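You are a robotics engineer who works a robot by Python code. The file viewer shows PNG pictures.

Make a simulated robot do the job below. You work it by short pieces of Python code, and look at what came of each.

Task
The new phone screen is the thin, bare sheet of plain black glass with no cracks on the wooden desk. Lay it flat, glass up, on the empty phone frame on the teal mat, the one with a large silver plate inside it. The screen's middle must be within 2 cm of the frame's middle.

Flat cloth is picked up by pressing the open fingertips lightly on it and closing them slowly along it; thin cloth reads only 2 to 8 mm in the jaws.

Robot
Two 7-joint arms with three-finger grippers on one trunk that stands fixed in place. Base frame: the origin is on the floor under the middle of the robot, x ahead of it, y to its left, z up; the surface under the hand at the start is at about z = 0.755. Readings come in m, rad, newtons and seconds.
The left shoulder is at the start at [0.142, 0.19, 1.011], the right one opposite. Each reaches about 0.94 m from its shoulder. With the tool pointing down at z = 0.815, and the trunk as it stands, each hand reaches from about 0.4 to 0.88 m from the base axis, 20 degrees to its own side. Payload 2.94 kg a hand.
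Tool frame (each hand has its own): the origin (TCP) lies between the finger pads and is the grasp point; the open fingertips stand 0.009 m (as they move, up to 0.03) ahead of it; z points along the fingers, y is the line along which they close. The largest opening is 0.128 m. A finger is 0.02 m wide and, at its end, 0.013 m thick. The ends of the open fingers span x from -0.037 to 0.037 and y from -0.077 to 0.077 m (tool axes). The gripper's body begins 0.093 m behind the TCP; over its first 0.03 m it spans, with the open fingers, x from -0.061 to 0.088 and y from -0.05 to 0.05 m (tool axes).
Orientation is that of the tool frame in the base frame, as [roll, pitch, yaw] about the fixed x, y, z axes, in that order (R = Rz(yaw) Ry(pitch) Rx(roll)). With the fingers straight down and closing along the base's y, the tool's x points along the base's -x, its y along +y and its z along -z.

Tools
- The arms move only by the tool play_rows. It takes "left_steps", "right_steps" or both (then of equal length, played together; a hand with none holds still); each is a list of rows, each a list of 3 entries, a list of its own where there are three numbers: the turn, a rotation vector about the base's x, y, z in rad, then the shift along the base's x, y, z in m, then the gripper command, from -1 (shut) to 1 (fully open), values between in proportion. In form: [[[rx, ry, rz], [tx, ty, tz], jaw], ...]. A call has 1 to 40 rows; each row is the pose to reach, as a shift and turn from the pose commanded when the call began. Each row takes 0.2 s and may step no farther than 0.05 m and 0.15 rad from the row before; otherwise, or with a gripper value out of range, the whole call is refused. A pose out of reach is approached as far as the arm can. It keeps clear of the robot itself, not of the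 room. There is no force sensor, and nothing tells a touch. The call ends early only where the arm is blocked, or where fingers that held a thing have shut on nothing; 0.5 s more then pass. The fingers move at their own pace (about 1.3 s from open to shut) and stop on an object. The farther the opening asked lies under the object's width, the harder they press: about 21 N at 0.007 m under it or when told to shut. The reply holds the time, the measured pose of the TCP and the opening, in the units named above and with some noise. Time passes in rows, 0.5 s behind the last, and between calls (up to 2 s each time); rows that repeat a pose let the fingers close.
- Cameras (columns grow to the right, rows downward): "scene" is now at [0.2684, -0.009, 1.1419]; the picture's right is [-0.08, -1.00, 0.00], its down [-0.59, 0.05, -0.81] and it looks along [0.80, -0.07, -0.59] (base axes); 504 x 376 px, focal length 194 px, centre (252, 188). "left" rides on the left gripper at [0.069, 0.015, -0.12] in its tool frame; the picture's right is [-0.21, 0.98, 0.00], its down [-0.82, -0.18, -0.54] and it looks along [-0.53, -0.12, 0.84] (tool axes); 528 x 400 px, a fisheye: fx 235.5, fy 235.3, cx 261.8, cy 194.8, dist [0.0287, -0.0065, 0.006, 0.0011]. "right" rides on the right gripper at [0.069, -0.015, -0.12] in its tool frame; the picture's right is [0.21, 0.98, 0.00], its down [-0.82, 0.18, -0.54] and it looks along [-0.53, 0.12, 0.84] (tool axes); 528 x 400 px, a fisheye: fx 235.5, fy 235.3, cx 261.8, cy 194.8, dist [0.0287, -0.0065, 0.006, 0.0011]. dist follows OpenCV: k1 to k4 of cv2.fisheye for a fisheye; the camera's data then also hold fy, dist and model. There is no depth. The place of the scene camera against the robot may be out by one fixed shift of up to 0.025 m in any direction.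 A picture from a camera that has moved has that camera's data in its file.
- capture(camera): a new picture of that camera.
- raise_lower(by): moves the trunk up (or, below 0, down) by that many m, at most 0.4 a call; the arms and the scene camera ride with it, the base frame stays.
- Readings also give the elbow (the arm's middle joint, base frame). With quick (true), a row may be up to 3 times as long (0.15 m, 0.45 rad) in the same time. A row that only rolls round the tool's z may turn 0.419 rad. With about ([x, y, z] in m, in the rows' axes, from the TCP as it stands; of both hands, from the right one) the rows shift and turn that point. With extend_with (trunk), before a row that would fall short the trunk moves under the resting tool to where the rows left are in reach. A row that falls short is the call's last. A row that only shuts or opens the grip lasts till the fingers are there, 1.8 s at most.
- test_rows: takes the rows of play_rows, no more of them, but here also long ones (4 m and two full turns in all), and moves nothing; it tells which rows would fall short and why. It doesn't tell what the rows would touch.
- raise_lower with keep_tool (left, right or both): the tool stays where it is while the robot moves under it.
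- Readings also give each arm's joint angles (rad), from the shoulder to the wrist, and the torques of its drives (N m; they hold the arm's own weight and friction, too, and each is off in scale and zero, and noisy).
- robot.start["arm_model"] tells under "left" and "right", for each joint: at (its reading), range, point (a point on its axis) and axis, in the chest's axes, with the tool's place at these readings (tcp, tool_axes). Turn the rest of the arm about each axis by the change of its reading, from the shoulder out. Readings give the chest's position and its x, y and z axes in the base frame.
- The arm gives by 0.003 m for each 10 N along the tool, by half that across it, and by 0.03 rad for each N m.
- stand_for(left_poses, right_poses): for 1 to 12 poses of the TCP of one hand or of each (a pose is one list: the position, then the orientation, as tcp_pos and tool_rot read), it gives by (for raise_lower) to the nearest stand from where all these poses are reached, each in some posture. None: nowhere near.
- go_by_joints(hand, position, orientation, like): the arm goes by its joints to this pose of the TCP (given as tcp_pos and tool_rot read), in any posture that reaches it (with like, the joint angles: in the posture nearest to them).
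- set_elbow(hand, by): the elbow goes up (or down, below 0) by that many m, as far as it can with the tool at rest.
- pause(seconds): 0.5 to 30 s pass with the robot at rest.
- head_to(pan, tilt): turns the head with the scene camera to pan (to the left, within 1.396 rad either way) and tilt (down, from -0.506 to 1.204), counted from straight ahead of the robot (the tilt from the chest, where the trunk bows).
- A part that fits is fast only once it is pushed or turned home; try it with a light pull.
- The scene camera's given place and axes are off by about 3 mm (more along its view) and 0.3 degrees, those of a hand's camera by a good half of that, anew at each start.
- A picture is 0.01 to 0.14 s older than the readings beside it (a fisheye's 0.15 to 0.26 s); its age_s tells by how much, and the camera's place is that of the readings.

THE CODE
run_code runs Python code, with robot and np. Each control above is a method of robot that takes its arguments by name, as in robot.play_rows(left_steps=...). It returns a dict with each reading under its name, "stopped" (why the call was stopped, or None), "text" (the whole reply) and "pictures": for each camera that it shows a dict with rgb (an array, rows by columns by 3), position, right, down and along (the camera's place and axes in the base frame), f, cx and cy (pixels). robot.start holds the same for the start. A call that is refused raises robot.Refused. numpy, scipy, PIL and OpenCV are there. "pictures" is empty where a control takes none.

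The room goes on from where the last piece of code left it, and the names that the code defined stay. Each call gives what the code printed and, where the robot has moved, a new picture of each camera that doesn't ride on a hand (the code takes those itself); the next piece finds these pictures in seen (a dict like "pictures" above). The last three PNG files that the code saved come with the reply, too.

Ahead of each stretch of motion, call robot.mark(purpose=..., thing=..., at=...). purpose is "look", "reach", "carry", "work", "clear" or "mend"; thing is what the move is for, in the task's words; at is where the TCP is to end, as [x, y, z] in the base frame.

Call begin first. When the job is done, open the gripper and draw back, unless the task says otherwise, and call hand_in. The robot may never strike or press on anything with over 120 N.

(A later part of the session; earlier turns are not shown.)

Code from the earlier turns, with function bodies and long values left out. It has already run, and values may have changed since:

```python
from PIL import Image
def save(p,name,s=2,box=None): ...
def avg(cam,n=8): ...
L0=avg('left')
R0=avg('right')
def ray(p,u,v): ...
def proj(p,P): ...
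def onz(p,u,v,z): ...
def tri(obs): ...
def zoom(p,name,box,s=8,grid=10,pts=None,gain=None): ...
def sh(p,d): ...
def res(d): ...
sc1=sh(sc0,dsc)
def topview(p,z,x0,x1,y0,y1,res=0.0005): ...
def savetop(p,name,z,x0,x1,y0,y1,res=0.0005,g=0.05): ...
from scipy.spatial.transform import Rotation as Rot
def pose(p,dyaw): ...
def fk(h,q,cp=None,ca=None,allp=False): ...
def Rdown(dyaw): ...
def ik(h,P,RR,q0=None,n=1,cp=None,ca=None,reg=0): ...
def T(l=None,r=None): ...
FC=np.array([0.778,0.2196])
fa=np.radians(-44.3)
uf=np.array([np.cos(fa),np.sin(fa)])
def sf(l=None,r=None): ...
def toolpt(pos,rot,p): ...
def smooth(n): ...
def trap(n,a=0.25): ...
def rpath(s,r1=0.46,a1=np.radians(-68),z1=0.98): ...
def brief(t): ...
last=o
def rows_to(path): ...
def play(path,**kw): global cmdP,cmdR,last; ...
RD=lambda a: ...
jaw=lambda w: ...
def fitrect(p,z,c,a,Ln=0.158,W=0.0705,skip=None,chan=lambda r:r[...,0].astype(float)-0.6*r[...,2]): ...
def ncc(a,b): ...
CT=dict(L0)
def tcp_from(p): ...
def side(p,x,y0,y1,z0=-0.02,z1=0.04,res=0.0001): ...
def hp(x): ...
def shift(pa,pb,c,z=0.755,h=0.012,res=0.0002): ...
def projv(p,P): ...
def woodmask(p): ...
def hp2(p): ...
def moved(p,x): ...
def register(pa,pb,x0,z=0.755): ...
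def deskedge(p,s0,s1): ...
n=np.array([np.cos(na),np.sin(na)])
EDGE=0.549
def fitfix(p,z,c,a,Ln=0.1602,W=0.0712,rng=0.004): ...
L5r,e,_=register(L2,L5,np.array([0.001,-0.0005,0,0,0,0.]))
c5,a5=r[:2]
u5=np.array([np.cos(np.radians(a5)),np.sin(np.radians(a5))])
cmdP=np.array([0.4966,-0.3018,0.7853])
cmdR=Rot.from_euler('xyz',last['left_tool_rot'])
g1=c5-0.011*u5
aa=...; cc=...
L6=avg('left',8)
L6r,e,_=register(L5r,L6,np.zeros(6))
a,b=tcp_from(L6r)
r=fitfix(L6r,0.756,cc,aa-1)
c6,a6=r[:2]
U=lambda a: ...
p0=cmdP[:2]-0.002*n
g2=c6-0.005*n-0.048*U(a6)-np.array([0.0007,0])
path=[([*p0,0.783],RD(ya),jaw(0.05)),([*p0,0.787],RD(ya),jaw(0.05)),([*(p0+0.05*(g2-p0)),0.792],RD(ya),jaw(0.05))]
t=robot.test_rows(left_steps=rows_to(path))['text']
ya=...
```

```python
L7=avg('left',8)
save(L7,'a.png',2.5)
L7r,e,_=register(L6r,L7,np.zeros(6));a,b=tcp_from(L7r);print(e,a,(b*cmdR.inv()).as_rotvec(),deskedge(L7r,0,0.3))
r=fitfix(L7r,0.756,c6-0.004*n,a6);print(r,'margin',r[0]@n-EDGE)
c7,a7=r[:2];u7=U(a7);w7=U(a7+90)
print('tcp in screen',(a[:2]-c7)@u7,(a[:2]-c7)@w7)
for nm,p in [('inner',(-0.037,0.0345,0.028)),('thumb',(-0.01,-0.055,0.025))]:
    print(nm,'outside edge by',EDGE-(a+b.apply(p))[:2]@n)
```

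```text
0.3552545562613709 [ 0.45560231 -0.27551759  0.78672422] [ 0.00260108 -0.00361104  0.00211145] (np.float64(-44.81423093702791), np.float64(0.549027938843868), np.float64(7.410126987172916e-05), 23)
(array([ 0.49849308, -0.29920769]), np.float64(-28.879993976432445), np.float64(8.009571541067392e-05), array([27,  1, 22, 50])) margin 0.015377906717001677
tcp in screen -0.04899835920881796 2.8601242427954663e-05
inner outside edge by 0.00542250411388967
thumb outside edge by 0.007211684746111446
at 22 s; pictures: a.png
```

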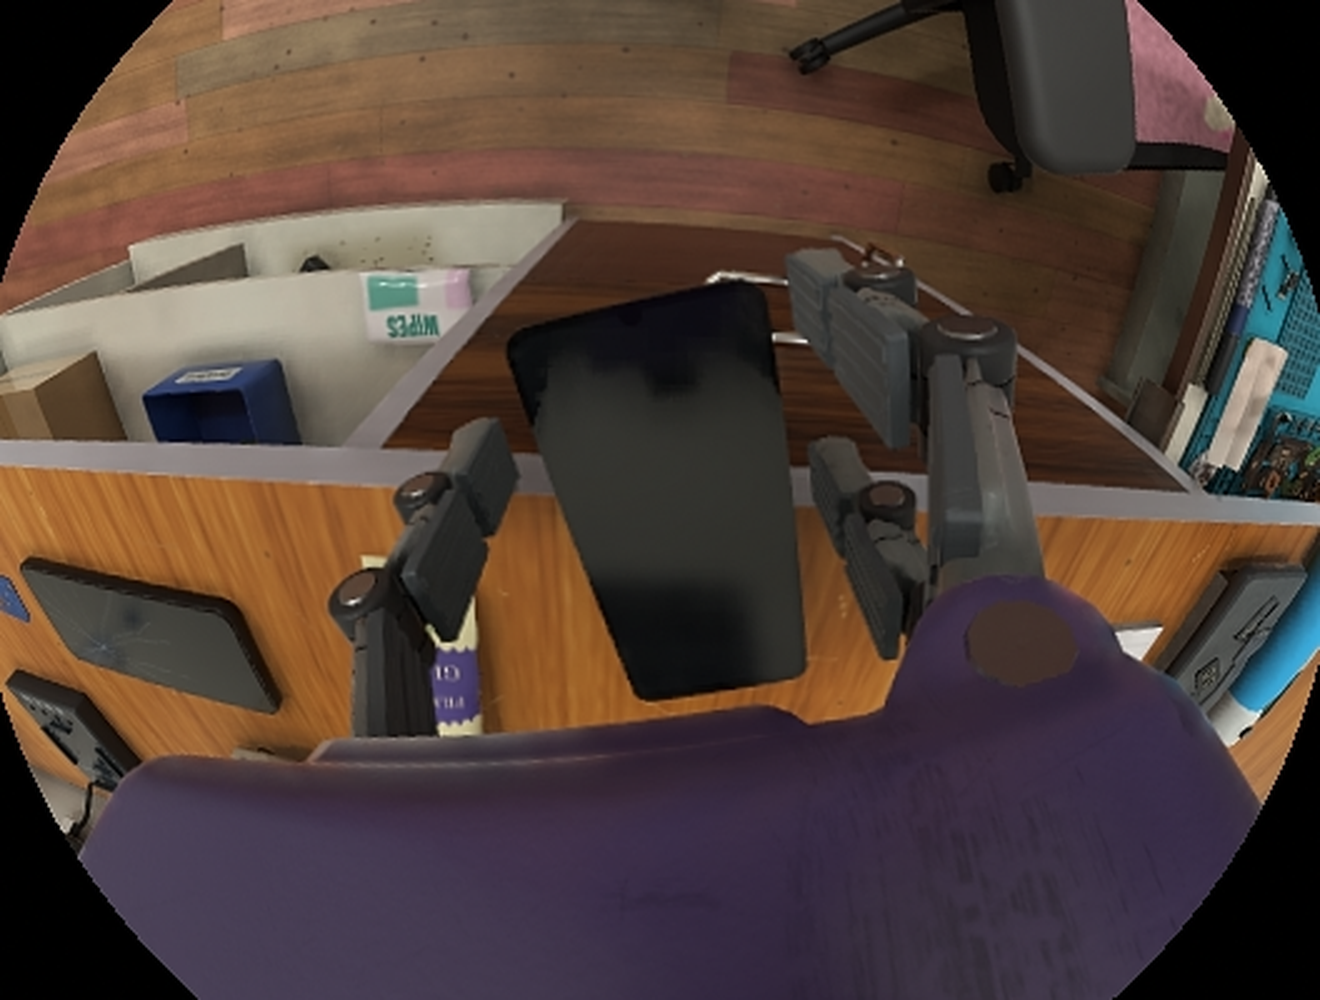

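```python
g3=cmdP[:2]+0.002*u7;ya=ya+0.3
path=[([*g3,z],RD(ya),jaw(0.083)) for z in (0.784,0.7805,0.7792)]+[([*g3,0.7792],RD(ya),jaw(w)) for w in (0.076,0.065)]
robot.mark(purpose='reach',thing='new phone screen',at=[float(g3[0]),float(g3[1]),0.779])
play(path)
```

```text
t 24.6 cmd [ 0.4574 -0.2756  0.7792] meas [0.4578, -0.2757, 0.7805] roterr [ 0.0015  0.0015 -0.0025] gap 0.0716 
  q [1.937, 0.11, -1.127, 1.407, 1.215, -1.754, 1.129] tq [21.27, 2.09, 9.4, 3.03, 0.04, -0.08, 0.08]
at 25 s; pictures: scene
```

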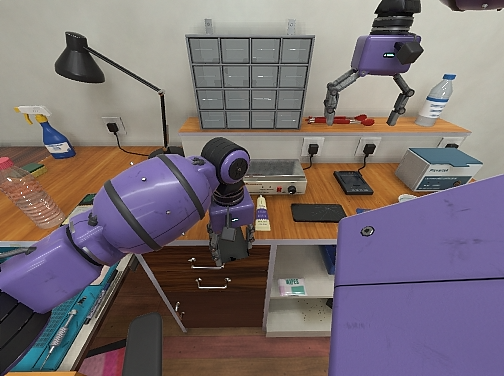

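```python
L8=avg('left',8)
zoom(L8,'a.png',(160,70,370,290),5,gain=0.6)
L8r,e,_=register(L7r,L8,np.zeros(6));a,b=tcp_from(L8r);print(e,a,(b*cmdR.inv()).as_rotvec())
r=fitfix(L8r,0.756,c7,a7);print(r,'margin',r[0]@n-EDGE)
c8,a8=r[:2];print('tcp in screen',(a[:2]-c8)@U(a8),(a[:2]-c8)@U(a8+90))
gp=last['left_finger_gap']
Image.fromarray(np.hstack([side(L8,0.01,-gp/2-0.025,-gp/2+0.01),side(L8,-0.017,gp/2-0.01,gp/2+0.025)])).save('b.png')
```

```text
0.36901315801556167 [ 0.45727734 -0.27691671  0.77910588] [ 0.0030012  -0.00175623 -0.00311397]
(array([ 0.49754218, -0.30029558]), np.float64(-29.402562277032185), np.float64(0.00011349137603690329), array([27,  0, 19, 49])) margin 0.015471490785808562
tcp in screen -0.046556078570734474 0.0005997500771794462
at 25 s; pictures: a.png, b.png
```

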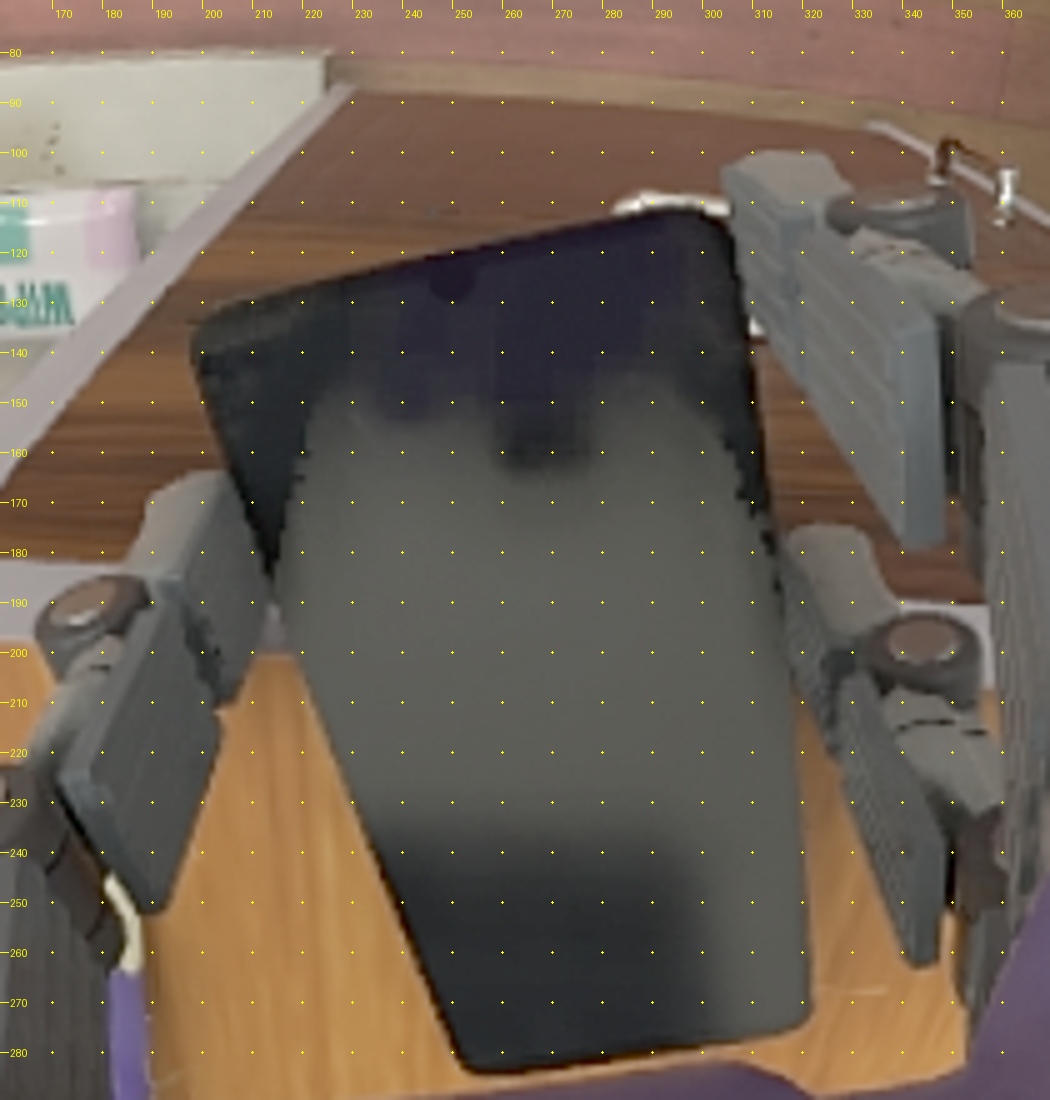

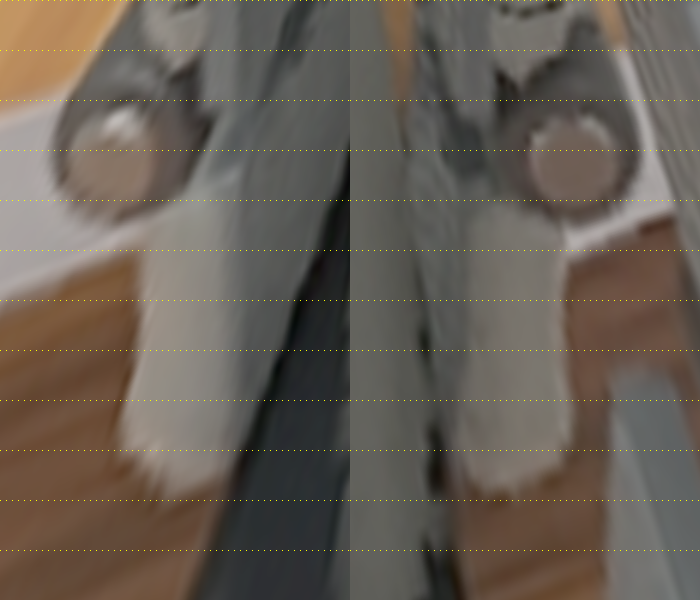

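```python
p0=cmdP.copy()
path=[(p0+np.array(d),RD(ya),jaw(0.065)) for d in [(0,0,0.003),(0,0,0.010),(0.003,0.001,0.019),(0.009,0.004,0.026)]]
f=FC-0.0466*uf
robot.mark(purpose='carry',thing='new phone screen',at=[float(f[0]),float(f[1]),0.695])
play(path)
```

```text
t 25.9 cmd [ 0.4664 -0.2716  0.8052] meas [0.4658, -0.2727, 0.8048] roterr [ 0.0015  0.0015 -0.0025] gap 0.0716 
  q [1.993, 0.136, -1.121, 1.405, 1.276, -1.761, 1.124] tq [22.32, 3.54, 9.64, 2.78, -0.11, -0.2, 0.15]
at 26 s; pictures: scene
```

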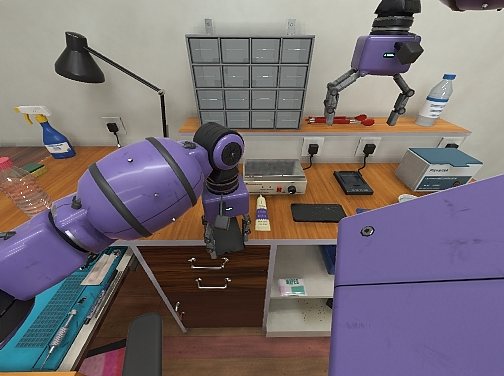

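```python
L9=avg('left',8)
zoom(L9,'a.png',(160,70,370,290),5,gain=0.6)
sc6=avg('scene');zoom(sc6,'c.png',(190,200,280,280),10,10)
```

```text
at 26 s; pictures: a.png, c.png
```

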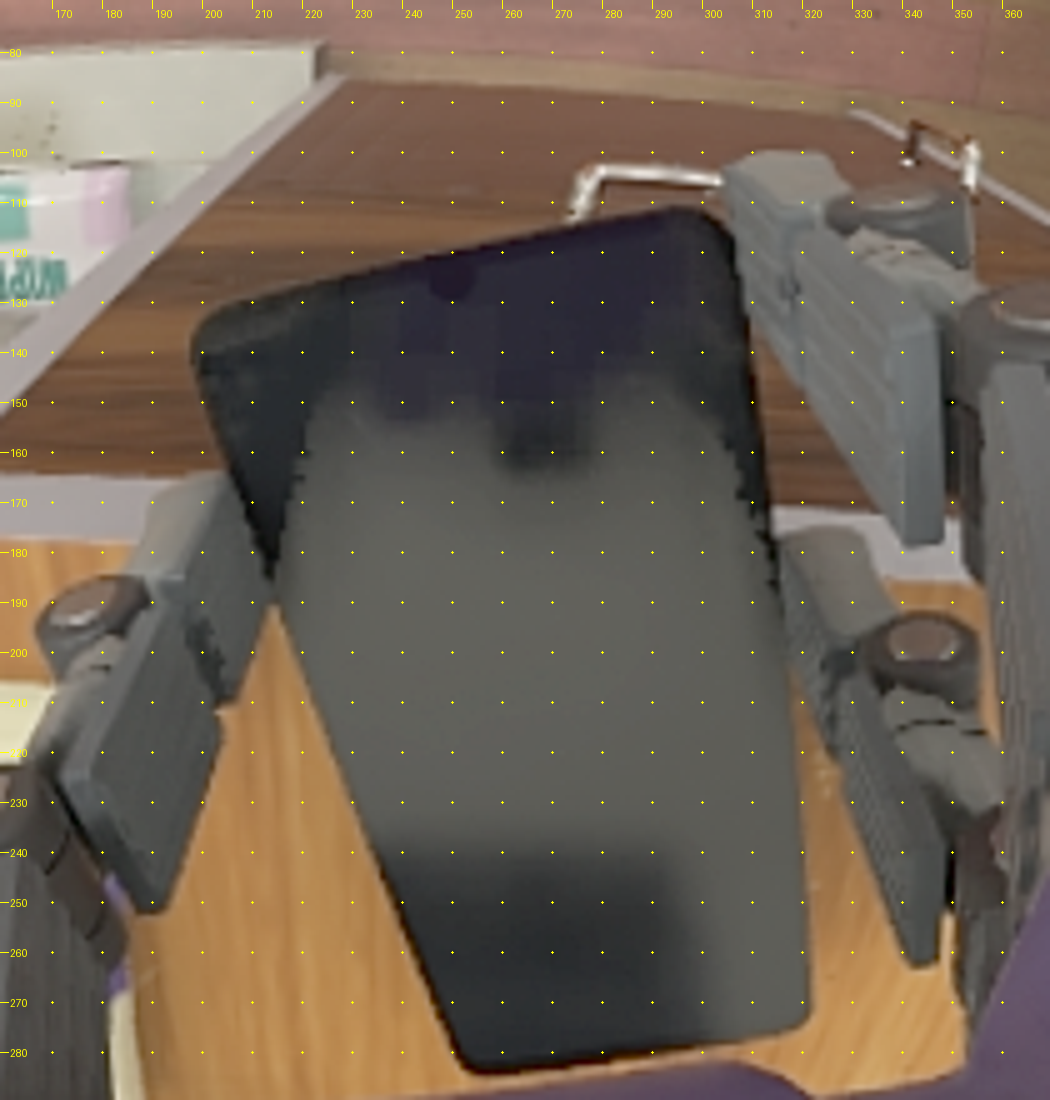

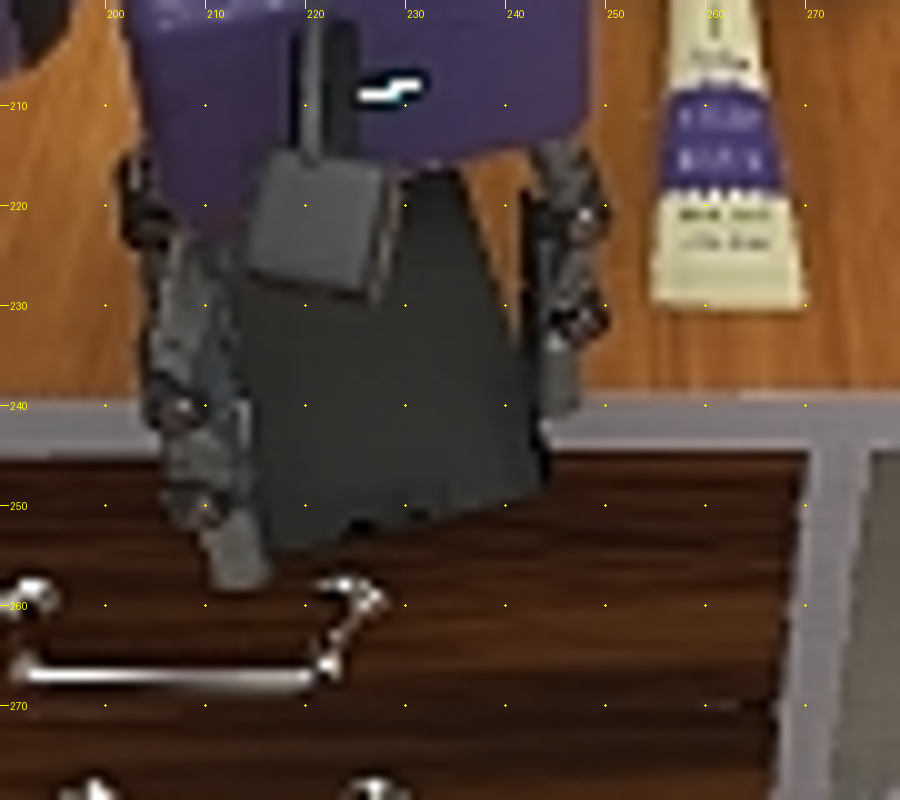

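```python
print(tri([(sc1,588/3-.33,858/3-.33),(L0,408/2-.25,205/2-.25)]),tri([(sc1,567/3-.33,876/3-.33),(L0,417/2-.25,190/2-.25)]))
teal=lambda r: 1.3*(r[...,2].astype(float)+r[...,1]-2*r[...,0].astype(float))/2
for z in (0.662,0.665,0.668):
    print(z,fitrect(L0,z,FC+(0.665-z)*np.array([0.75,0]),fa,0.165,0.077,chan=teal))
def bez(P,s):
    P=[np.array(p,float) for p in P]
    while len(P)>1: P=[a+(b-a)*s for a,b in zip(P[:-1],P[1:])]
    return P[0]
f=FC-0.0466*uf
ctrl=[cmdP,[0.60,-0.17,0.85],[0.72,0.10,0.88],[f[0]-0.005,f[1]-0.02,0.83],[f[0],f[1],0.745]]
ss=np.linspace(0,1,400);Q=np.array([bez(ctrl,s) for s in ss]);cl=np.r_[0,np.cumsum(np.linalg.norm(np.diff(Q,axis=0),axis=1))]
path=[(bez(ctrl,np.interp(s*cl[-1],cl,ss)),RD(ya+(-44.2-ya)*s),jaw(0.065)) for s in trap(22)]
for p,_,_ in path: print(p.round(3),round(p[:2]@n+0.135-EDGE,3))
print(robot.test_rows(left_steps=rows_to(path+[([*f,0.688],RD(-44.2),jaw(0.065))]))['text'])
```

```text
(array([0.51281337, 0.08681817, 0.67055466]), [array([-0.3,  0.4]), array([-0.3,  0.6])]) (array([0.50078702, 0.09972541, 0.67168806]), [array([ 0.1, -0.1]), array([ 0.1, -0.2])])
0.662 (array([0.78072486, 0.22074712]), np.float64(-44.796303397053656), np.float64(0.166259663391662), np.float64(0.07695794568621335), np.float64(0.00010459280788117662), array([30, 10, 58, 75]))
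0.665 (array([0.778512  , 0.22060806]), np.float64(-44.79721284737913), np.float64(0.1653192603184527), np.float64(0.07655220272755603), np.float64(0.00011059601818603807), array([30, 10, 57, 74]))
0.668 (array([0.77630442, 0.22047052]), np.float64(-44.787343957021726), np.float64(0.16436166483833395), np.float64(0.07614281182470031), np.float64(0.00011360919493037962), array([30, 10, 57, 74]))
[ 0.469 -0.27   0.806] 0.109
[ 0.477 -0.263  0.809] 0.11
[ 0.49  -0.252  0.813] 0.111
[ 0.507 -0.235  0.818] 0.111
[ 0.528 -0.211  0.825] 0.109
[ 0.551 -0.182  0.831] 0.105
[ 0.574 -0.15   0.837] 0.099
[ 0.595 -0.118  0.842] 0.09
[ 0.614 -0.084  0.845] 0.081
[ 0.633 -0.05   0.848] 0.07
[ 0.65  -0.015  0.849] 0.058
[0.667 0.02  0.849] 0.044
[0.682 0.056 0.847] 0.03
[0.697 0.092 0.842] 0.015
[0.71  0.128 0.836] -0.001
[0.722 0.164 0.825] -0.018
[0.732 0.198 0.81 ] -0.035
[0.738 0.223 0.792] -0.048
[0.742 0.239 0.774] -0.057
[0.744 0.248 0.758] -0.062
[0.744 0.251 0.748] -0.064
[0.745 0.252 0.745] -0.064
every row is in reach
at 26 s; pictures: scene
```

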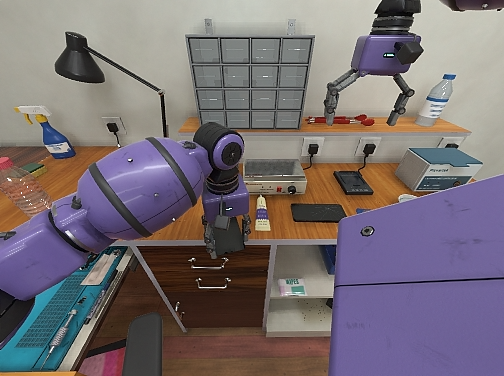

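```python
FC=np.array([0.7785,0.2206]);fa=np.radians(-44.8);uf=U(-44.8);f=FC-0.0466*uf
ctrl=[cmdP,[0.60,-0.17,0.85],[0.72,0.10,0.88],[f[0]-0.005,f[1]-0.02,0.83],[f[0],f[1],0.745]]
Q=np.array([bez(ctrl,s) for s in ss]);cl=np.r_[0,np.cumsum(np.linalg.norm(np.diff(Q,axis=0),axis=1))]
path=[(bez(ctrl,np.interp(s*cl[-1],cl,ss)),RD(ya+(-44.3-ya)*s),jaw(0.065)) for s in trap(22)]
robot.mark(purpose='carry',thing='new phone screen',at=[float(f[0]),float(f[1]),0.695])
o=play(path);ya=-44.3
if not o['stopped']:
    o=robot.head_to(pan=0.3,tilt=0.66);print(o['left_tcp_pos'],o['left_tool_rot'],o['left_finger_gap'])
    L10=avg('left',8);save(L10,'a.png',2.5)
    sc7=avg('scene');zoom(sc7,'b.png',(170,150,300,250),8,10)
```

```text
t 30.6 cmd [0.7454 0.2534 0.745 ] meas [0.7449, 0.2518, 0.746] roterr [0.0025 0.0003 0.0056] gap 0.0716 
  q [1.745, 1.011, -1.04, 1.112, 1.393, -1.522, -0.29] tq [24.11, 12.86, 9.31, 1.23, -0.17, 0.07, 0.15]
[0.7447, 0.2516, 0.7463] [3.14, -0.002, 2.374] 0.0716
at 32 s; pictures: scene, a.png, b.png
```

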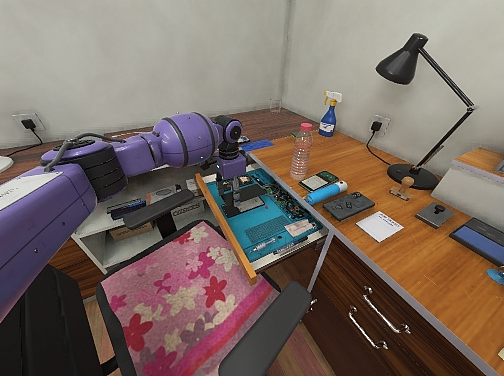

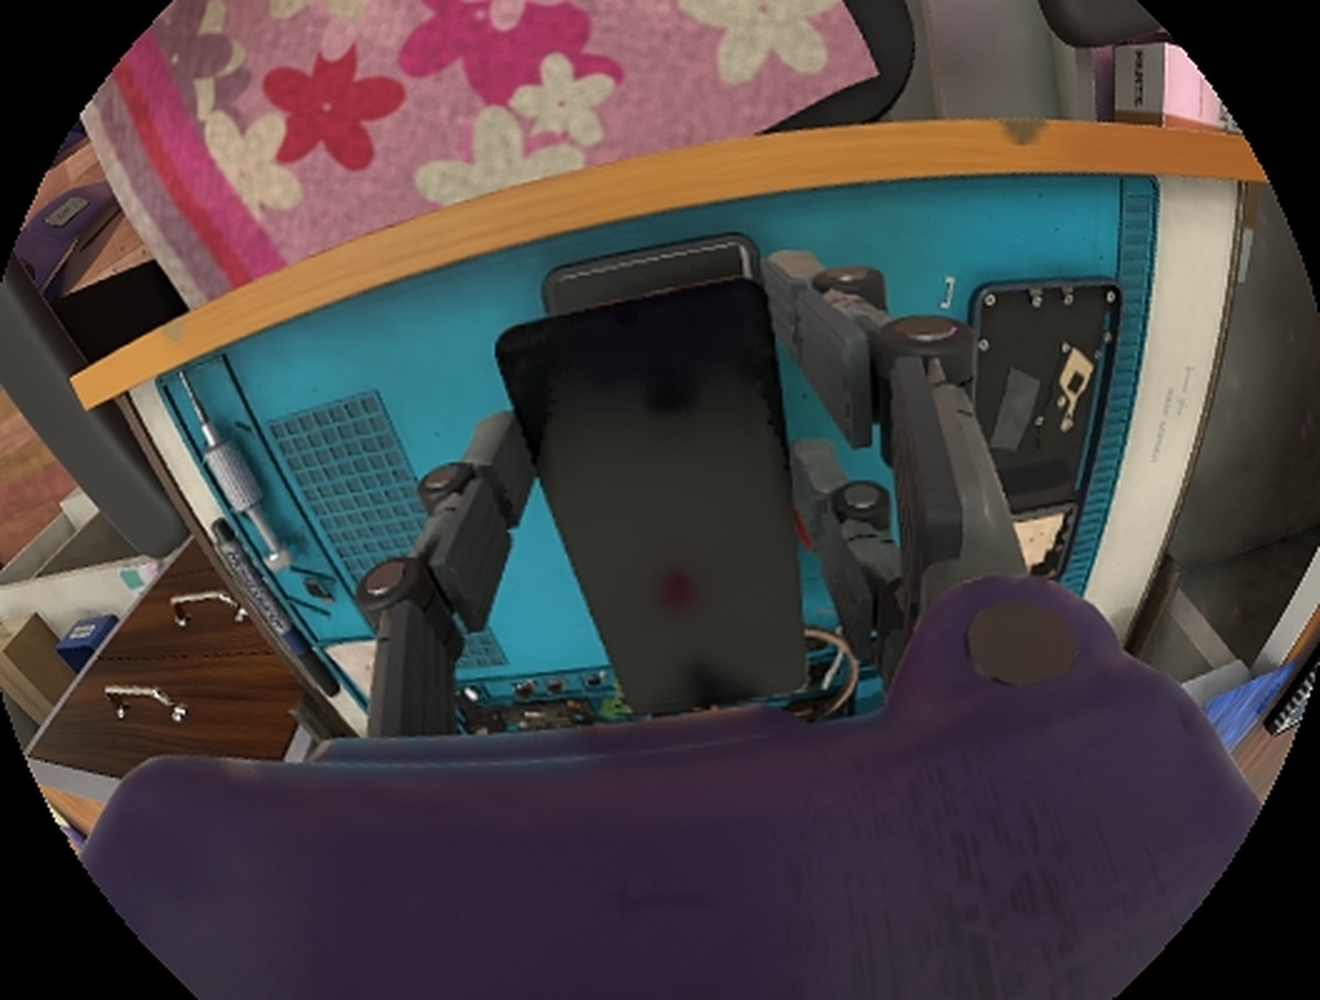

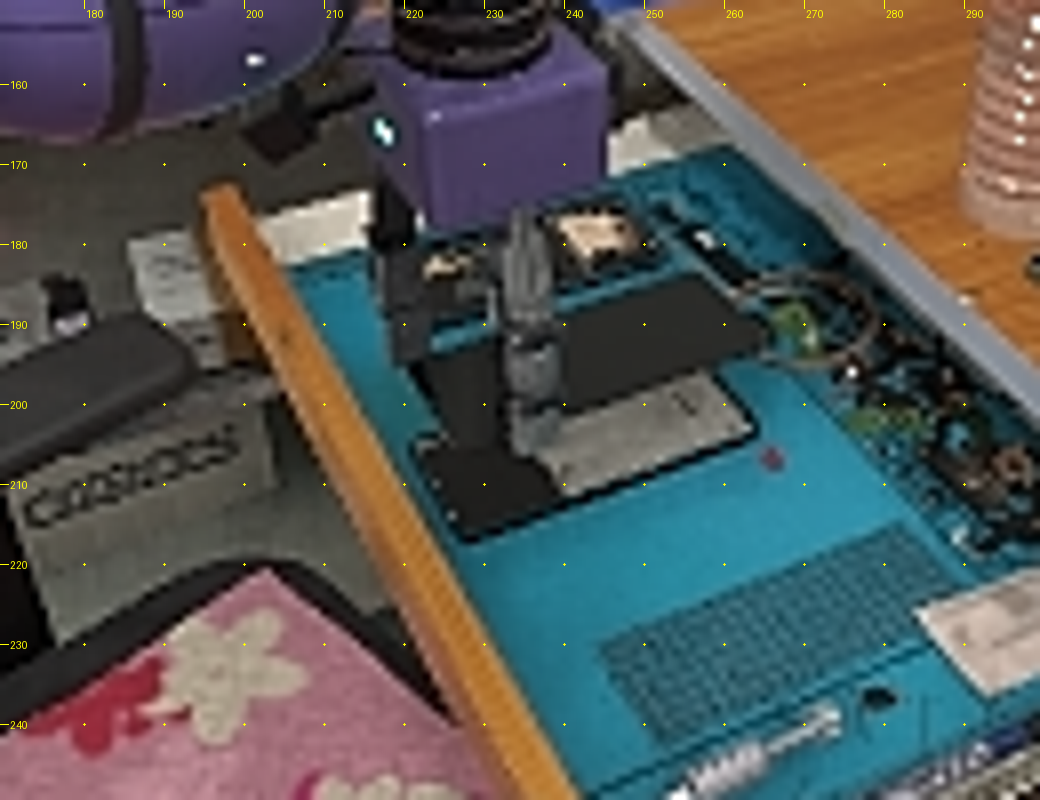

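```python
L10=avg('left',12);a,b=tcp_from(L10);print(a,(b*cmdR.inv()).as_rotvec())
zoom(L10,'a.png',(195,80,320,150),10,5,gain=0.6)
for z in (0.654,0.657,0.660,0.663):
    print(z,[shift(L10,L0,c,z=z,h=0.012) for c in [(0.657,0.17),(0.618,0.135),(0.822,0.33)]])
bx=(0.66,0.90,0.11,0.35)
A=topview(L10,0.665,*bx,0.00025);B=topview(L0,0.665,*bx,0.00025)
Image.fromarray(((A.astype(int)+B)//2).astype(np.uint8)).save('b.png')
zoom(L0,'c.png',(260,165,345,245),12,5,gain=0.6)
```

```text
[0.74381833 0.25196095 0.74480598] [0.00337754 0.00040862 0.00521607]
0.654 [(1.6, -0.6, 0.28), (4.2, 2.4, 0.43), (1.4, -0.8, 0.67)]
0.657 [(5.2, 3.6, 0.32), (-2.4, 4.4, 0.6), (1.0, -1.4, 0.68)]
0.66 [(3.6, 1.6, 0.33), (-6.0, 3.4, 0.64), (0.4, -1.8, 0.65)]
0.663 [(0.8, -0.4, 0.36), (-3.4, -3.6, 0.65), (-0.4, -1.8, 0.64)]
at 32 s; pictures: a.png, b.png, c.png
```

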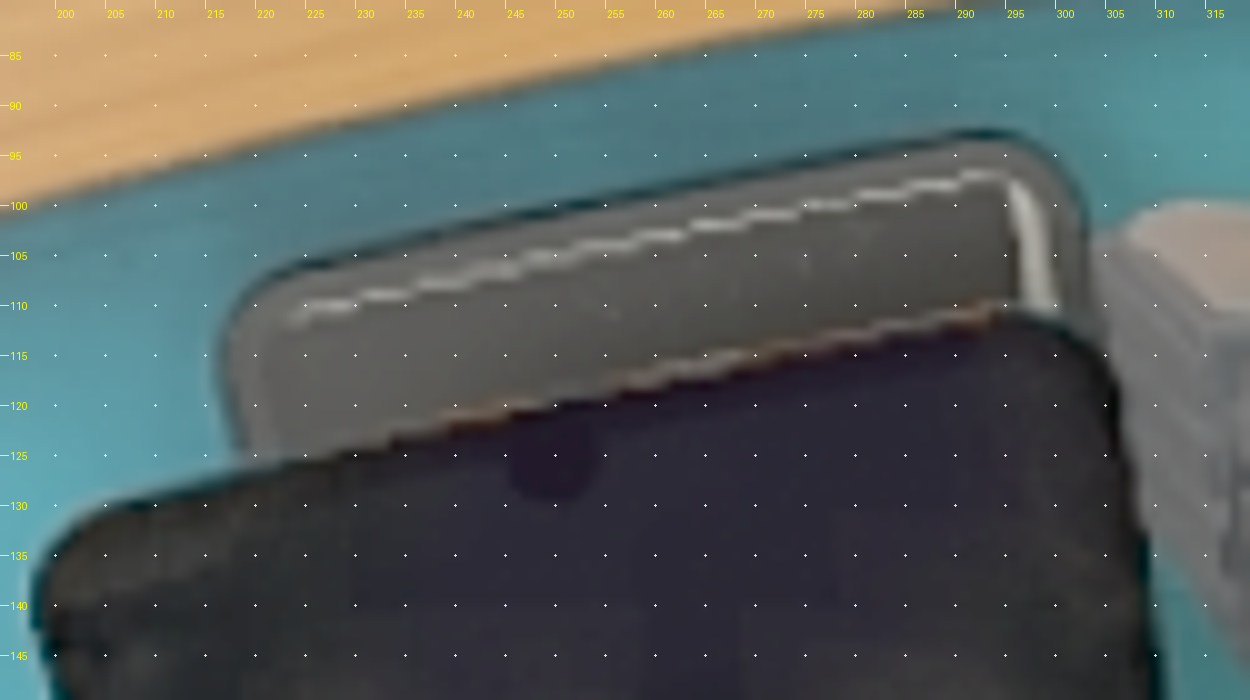

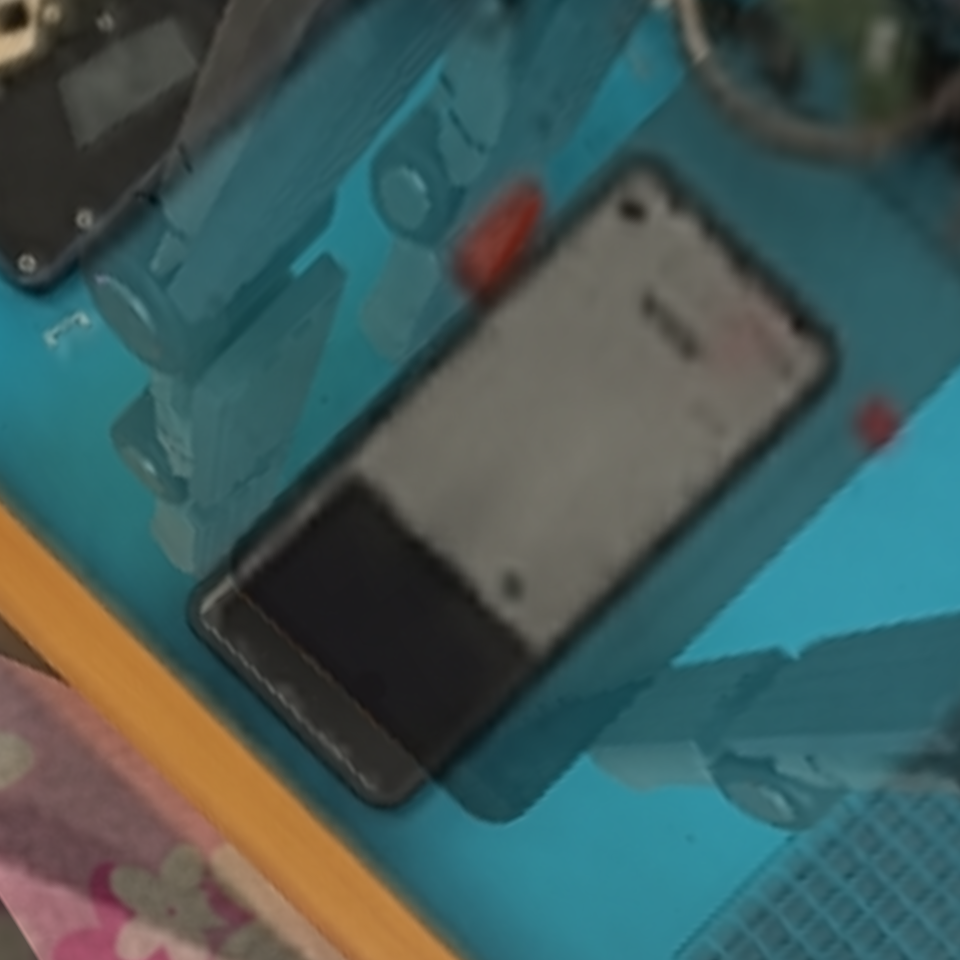

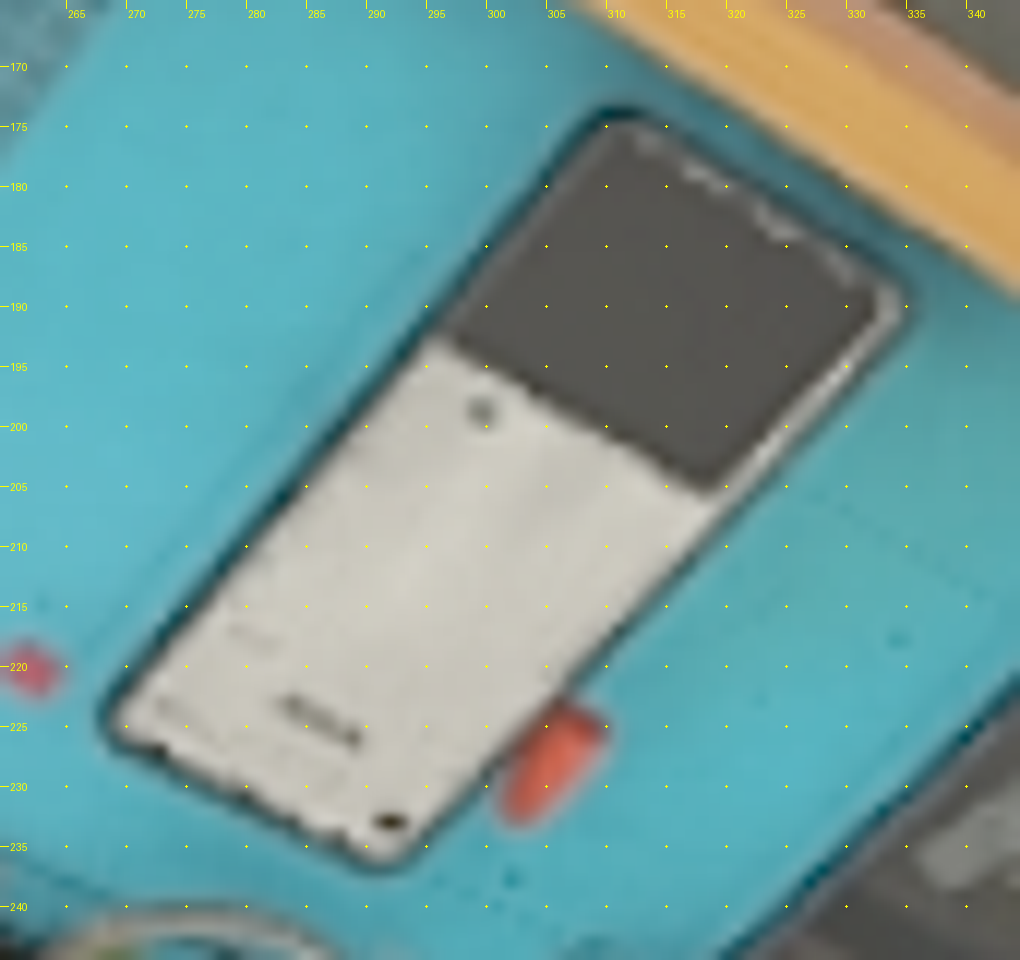

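```python
def toolz(u,v,z):
    r=ray(CT,u,v);return CT['position']+r*(z-CT['position'][2])/r[2]
a8t,b8t=tcp_from(L8r)
sc_t=b8t.inv().apply(np.r_[c8,0.756]-a8t);su_t=b8t.inv().apply(np.r_[U(a8),0]);print('screen in tool',sc_t,su_t,b8t.inv().apply([0,0,-1]))
print('screen edges now',[toolz(u,v,sc_t[2]).round(4) for u,v in [(197.8,141),(306,121),(215,128),(285,112.5)]])
for z in (0.664,0.667,0.670):
    Pz=[onz(L10,u,v,z) for u,v in [(217.0,119),(303.1,103),(230,105),(285,93.9)]]
    d=Pz[3]-Pz[2];an=np.degrees(np.arctan2(d[1],d[0]))-90
    w_=U(-44.8+90)
    print(z,'angle',an,'width',(Pz[1]-Pz[0])[:2]@w_,'lat',((Pz[1]+Pz[0])[:2]/2-FC)@w_,'end',((Pz[2]+Pz[3])[:2]/2-FC)@uf)
scw=a+b.apply(sc_t);suw=b.apply(su_t);print('screen',scw,(scw[:2]-FC)@uf,(scw[:2]-FC)@w_,np.degrees(np.arctan2(suw[1],suw[0])),suw[2])
print(tri([(L10,150.8,155.8),(L0,269.8,162.5)]),tri([(L10,107.2,168.8),(L0,246,148.3)]))
print(tri([(L10,395.7,119.8),(L0,352.7,217)]))
```

```text
screen in tool [-0.04655162 -0.00086294  0.02310655] [-9.99992283e-01 -3.92806282e-03  6.20135381e-05] [ 7.56694933e-05 -3.47645819e-03  9.99993954e-01]
screen edges now [array([ 0.0282, -0.0357,  0.0231]), array([0.026 , 0.0342, 0.0231]), array([ 0.0337, -0.0221,  0.0231]), array([0.0338, 0.0223, 0.0231])]
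0.664 angle -44.83270680541124 width 0.0750179595117665 lat 0.0018933854128937203 end -0.08299941756170302
0.667 angle -44.832706805411306 width 0.07389212720293553 lat 0.002045020346952705 end -0.08347655930121589
0.67 angle -44.83270680541132 width 0.07276629489410463 lat 0.0021966552810116532 end -0.08395370104072883
screen [0.77669498 0.21908031 0.72157456] -0.00020996408502715915 -0.0023502069637971633 -44.22603326348954 -0.0027161893977626843
(array([0.65963922, 0.17573264, 0.65601365]), [array([0.1, 0.5]), array([ 0.1, -0.2])]) (array([0.6182526 , 0.13737099, 0.66183815]), [array([-0. , -0.1]), array([-0.,  0.])])
(array([0.84088989, 0.3445871 , 0.6556283 ]), [array([0. , 0.3]), array([ 0.1, -0.1])])
at 32 s; pictures: none, as the robot has not moved
```

```python
p0=cmdP.copy();g4=p0[:2]+0.0048*w_-0.0003*uf
path=[([*(p0[:2]+(g4-p0[:2])*min(1,1.4*s)),0.745-0.042*s],RD(ya-0.6*min(1,1.4*s)),jaw(0.065)) for s in trap(5)]
robot.mark(purpose='carry',thing='new phone screen',at=[float(g4[0]),float(g4[1]),0.693])
play(path);ya-=0.6
```

```text
t 33.7 cmd [0.7486 0.2571 0.703 ] meas [0.7487, 0.256, 0.7017] roterr [ 0.0017  0.004  -0.0019] gap 0.0716 
  q [1.703, 0.963, -1.045, 1.033, 1.368, -1.463, -0.351] tq [24.05, 12.37, 8.62, 1.07, -0.19, -0.01, 0.07]
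at 34 s; pictures: scene
```

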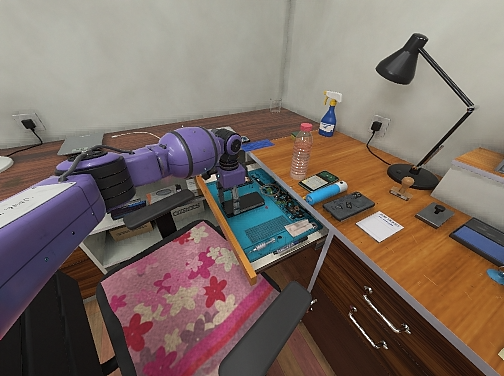

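```python
L11=avg('left',12);a,b=tcp_from(L11);print(a,(b*cmdR.inv()).as_rotvec())
zoom(L11,'a.png',(185,80,330,160),9,5,gain=0.6);save(L11,'b.png',2.5)
sc8=avg('scene');zoom(sc8,'c.png',(200,170,280,230),14,5)
```

```text
[0.74793038 0.25659722 0.70328197] [ 0.00172402  0.00360939 -0.00465255]
at 34 s; pictures: a.png, b.png, c.png
```

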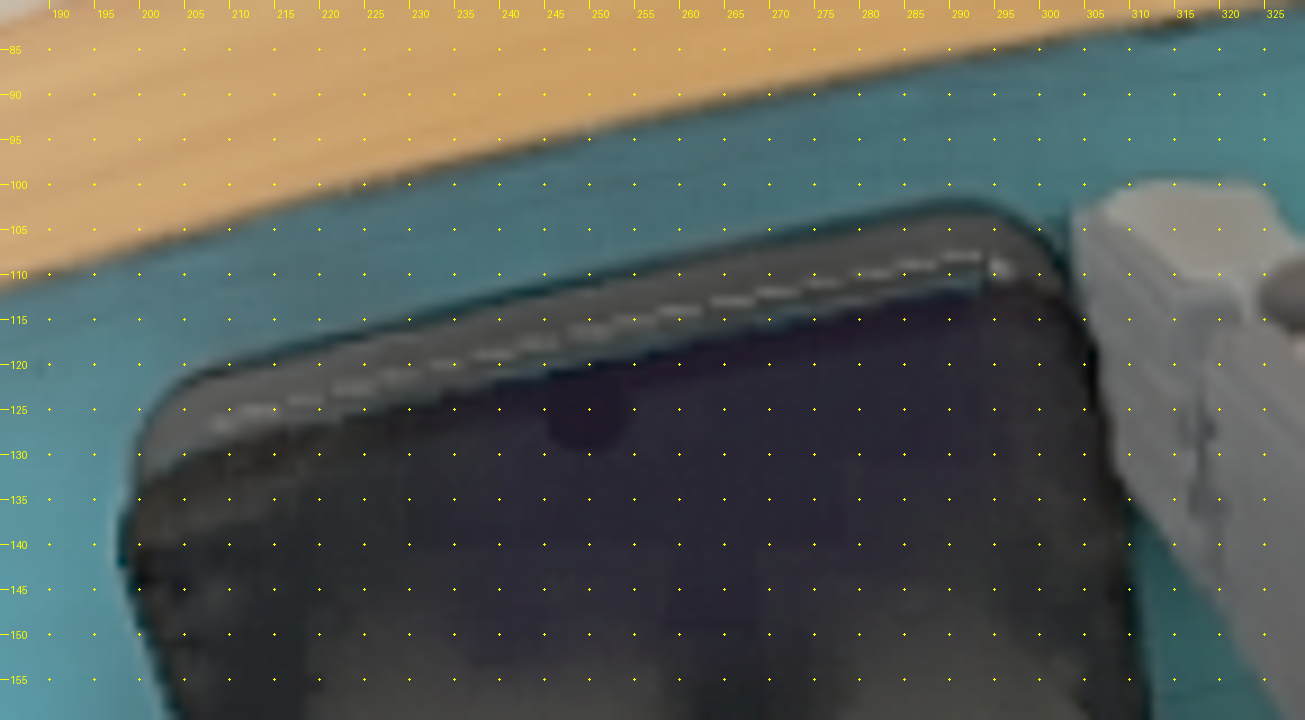

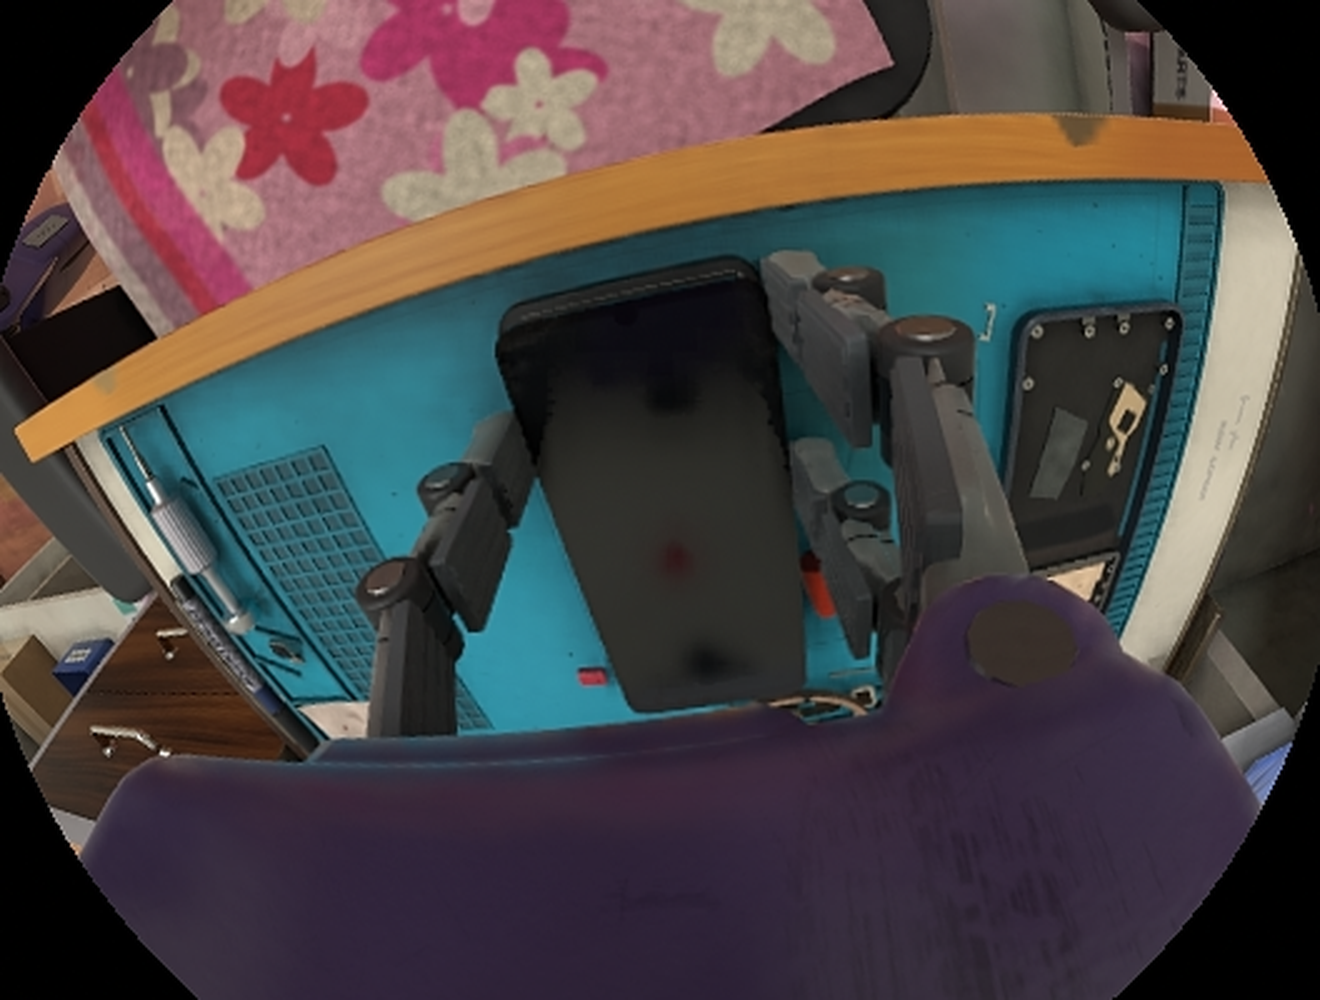

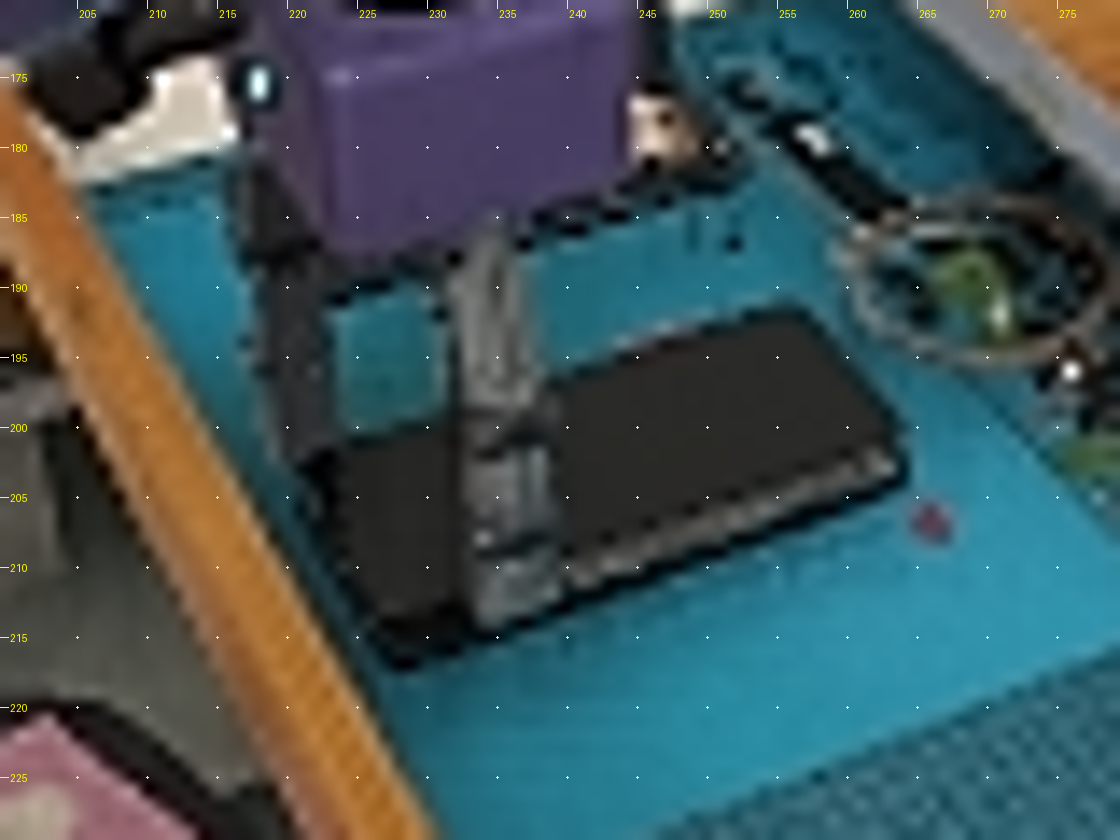

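```python
for z in (0.660,0.663,0.666,0.669):
    zt=0.7028-z
    Pz=[toolz(u,v,zt) for u,v in [(199.2,132),(303.8,115),(215,119),(285,102.6),(210,126.4),(290,108)]]
    Qz=[onz(L10,u,v,z) for u,v in [(217.0,119),(303.1,103)]]
    print(z,'w11',round(Pz[1][1]-Pz[0][1],4),'w10',round((Qz[1]-Qz[0])[:2]@w_,4),'lat',round((Pz[1][1]+Pz[0][1])/2,4),'end',Pz[2][0].round(4),Pz[3][0].round(4),'line',Pz[4][0].round(4),Pz[5][0].round(4))
k=lambda u,v:(u/2.5-0.3,v/2.5-0.3)
print(tri([(L10,*k(378,390)),(L11,*k(325,445))]),tri([(L10,*k(268,422)),(L11,*k(214,479))]),tri([(L10,*k(990,300)),(L11,*k(1037,331))]),tri([(L10,*k(1111,296)),(L11,*k(1169,324))]))
print(tri([(L11,*k(593,676)),(L0,261.9,220.2),(R0,375.2,222.9)]),tri([(L11,*k(325,445)),(L0,269.8,162.5)]))
print([toolz(*k(*p),0.037).round(4) for p in [(806,558),(820,560),(835,612)]])
```

```text
0.66 w11 0.0754 w10 0.0765 lat -0.0018 end 0.0353 0.0359 line 0.031 0.0315
0.663 w11 0.074 w10 0.0754 lat -0.0015 end 0.0359 0.0365 line 0.0317 0.0322
0.666 w11 0.0726 w10 0.0743 lat -0.0012 end 0.0365 0.0371 line 0.0324 0.0329
0.669 w11 0.0712 w10 0.0731 lat -0.0009 end 0.0372 0.0377 line 0.0331 0.0335
(array([0.65770986, 0.17196479, 0.64899343]), [array([-0.1, -0.1]), array([0.1, 0.1])]) (array([0.61371091, 0.12937492, 0.65237576]), [array([-0., -0.]), array([0., 0.])]) (array([0.83636598, 0.34396118, 0.66216998]), [array([ 0.1, -0.1]), array([-0.1,  0.1])]) (array([0.88240976, 0.38534421, 0.66194329]), [array([-0.1,  0.2]), array([ 0.1, -0.3])])
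(array([0.79805521, 0.12925659, 0.65820959]), [array([0.6, 0.8]), array([ 0.1, -0.1]), array([ 0.1, -0.3])]) (array([0.65986685, 0.17590081, 0.65474027]), [array([0.3, 1. ]), array([ 0.2, -0.4])])
[array([-0.0699,  0.0394,  0.037 ]), array([-0.072 ,  0.0443,  0.037 ]), array([-0.1001,  0.0492,  0.037 ])]
at 34 s; pictures: none, as the robot has not moved
```

```python
robot.mark(purpose='carry',thing='new phone screen',at=[float(g4[0]),float(g4[1]),0.691])
play([([*g4,z],RD(ya),jaw(0.065)) for z in (0.699,0.6945,0.6915,0.6905)])
L12=avg('left',12);a,b=tcp_from(L12);print(a,(b*cmdR.inv()).as_rotvec())
zoom(L12,'a.png',(170,80,340,290),5,10,gain=0.6)
sc9=avg('scene');zoom(sc9,'c.png',(200,170,280,230),14,5)
```

```text
t 34.7 cmd [0.7486 0.2571 0.6905] meas [0.7481, 0.2565, 0.6947] roterr [-0.0047 -0.001   0.0001] gap 0.0716 
  q [1.691, 0.955, -1.042, 1.021, 1.363, -1.445, -0.36] tq [19.29, 11.02, 6.17, 1.27, -0.11, 0.57, 0.19]
[0.74809181 0.25707178 0.69502963] [-1.80856038e-04  6.77000196e-05 -1.97527891e-03]
at 35 s; pictures: scene, a.png, c.png
```

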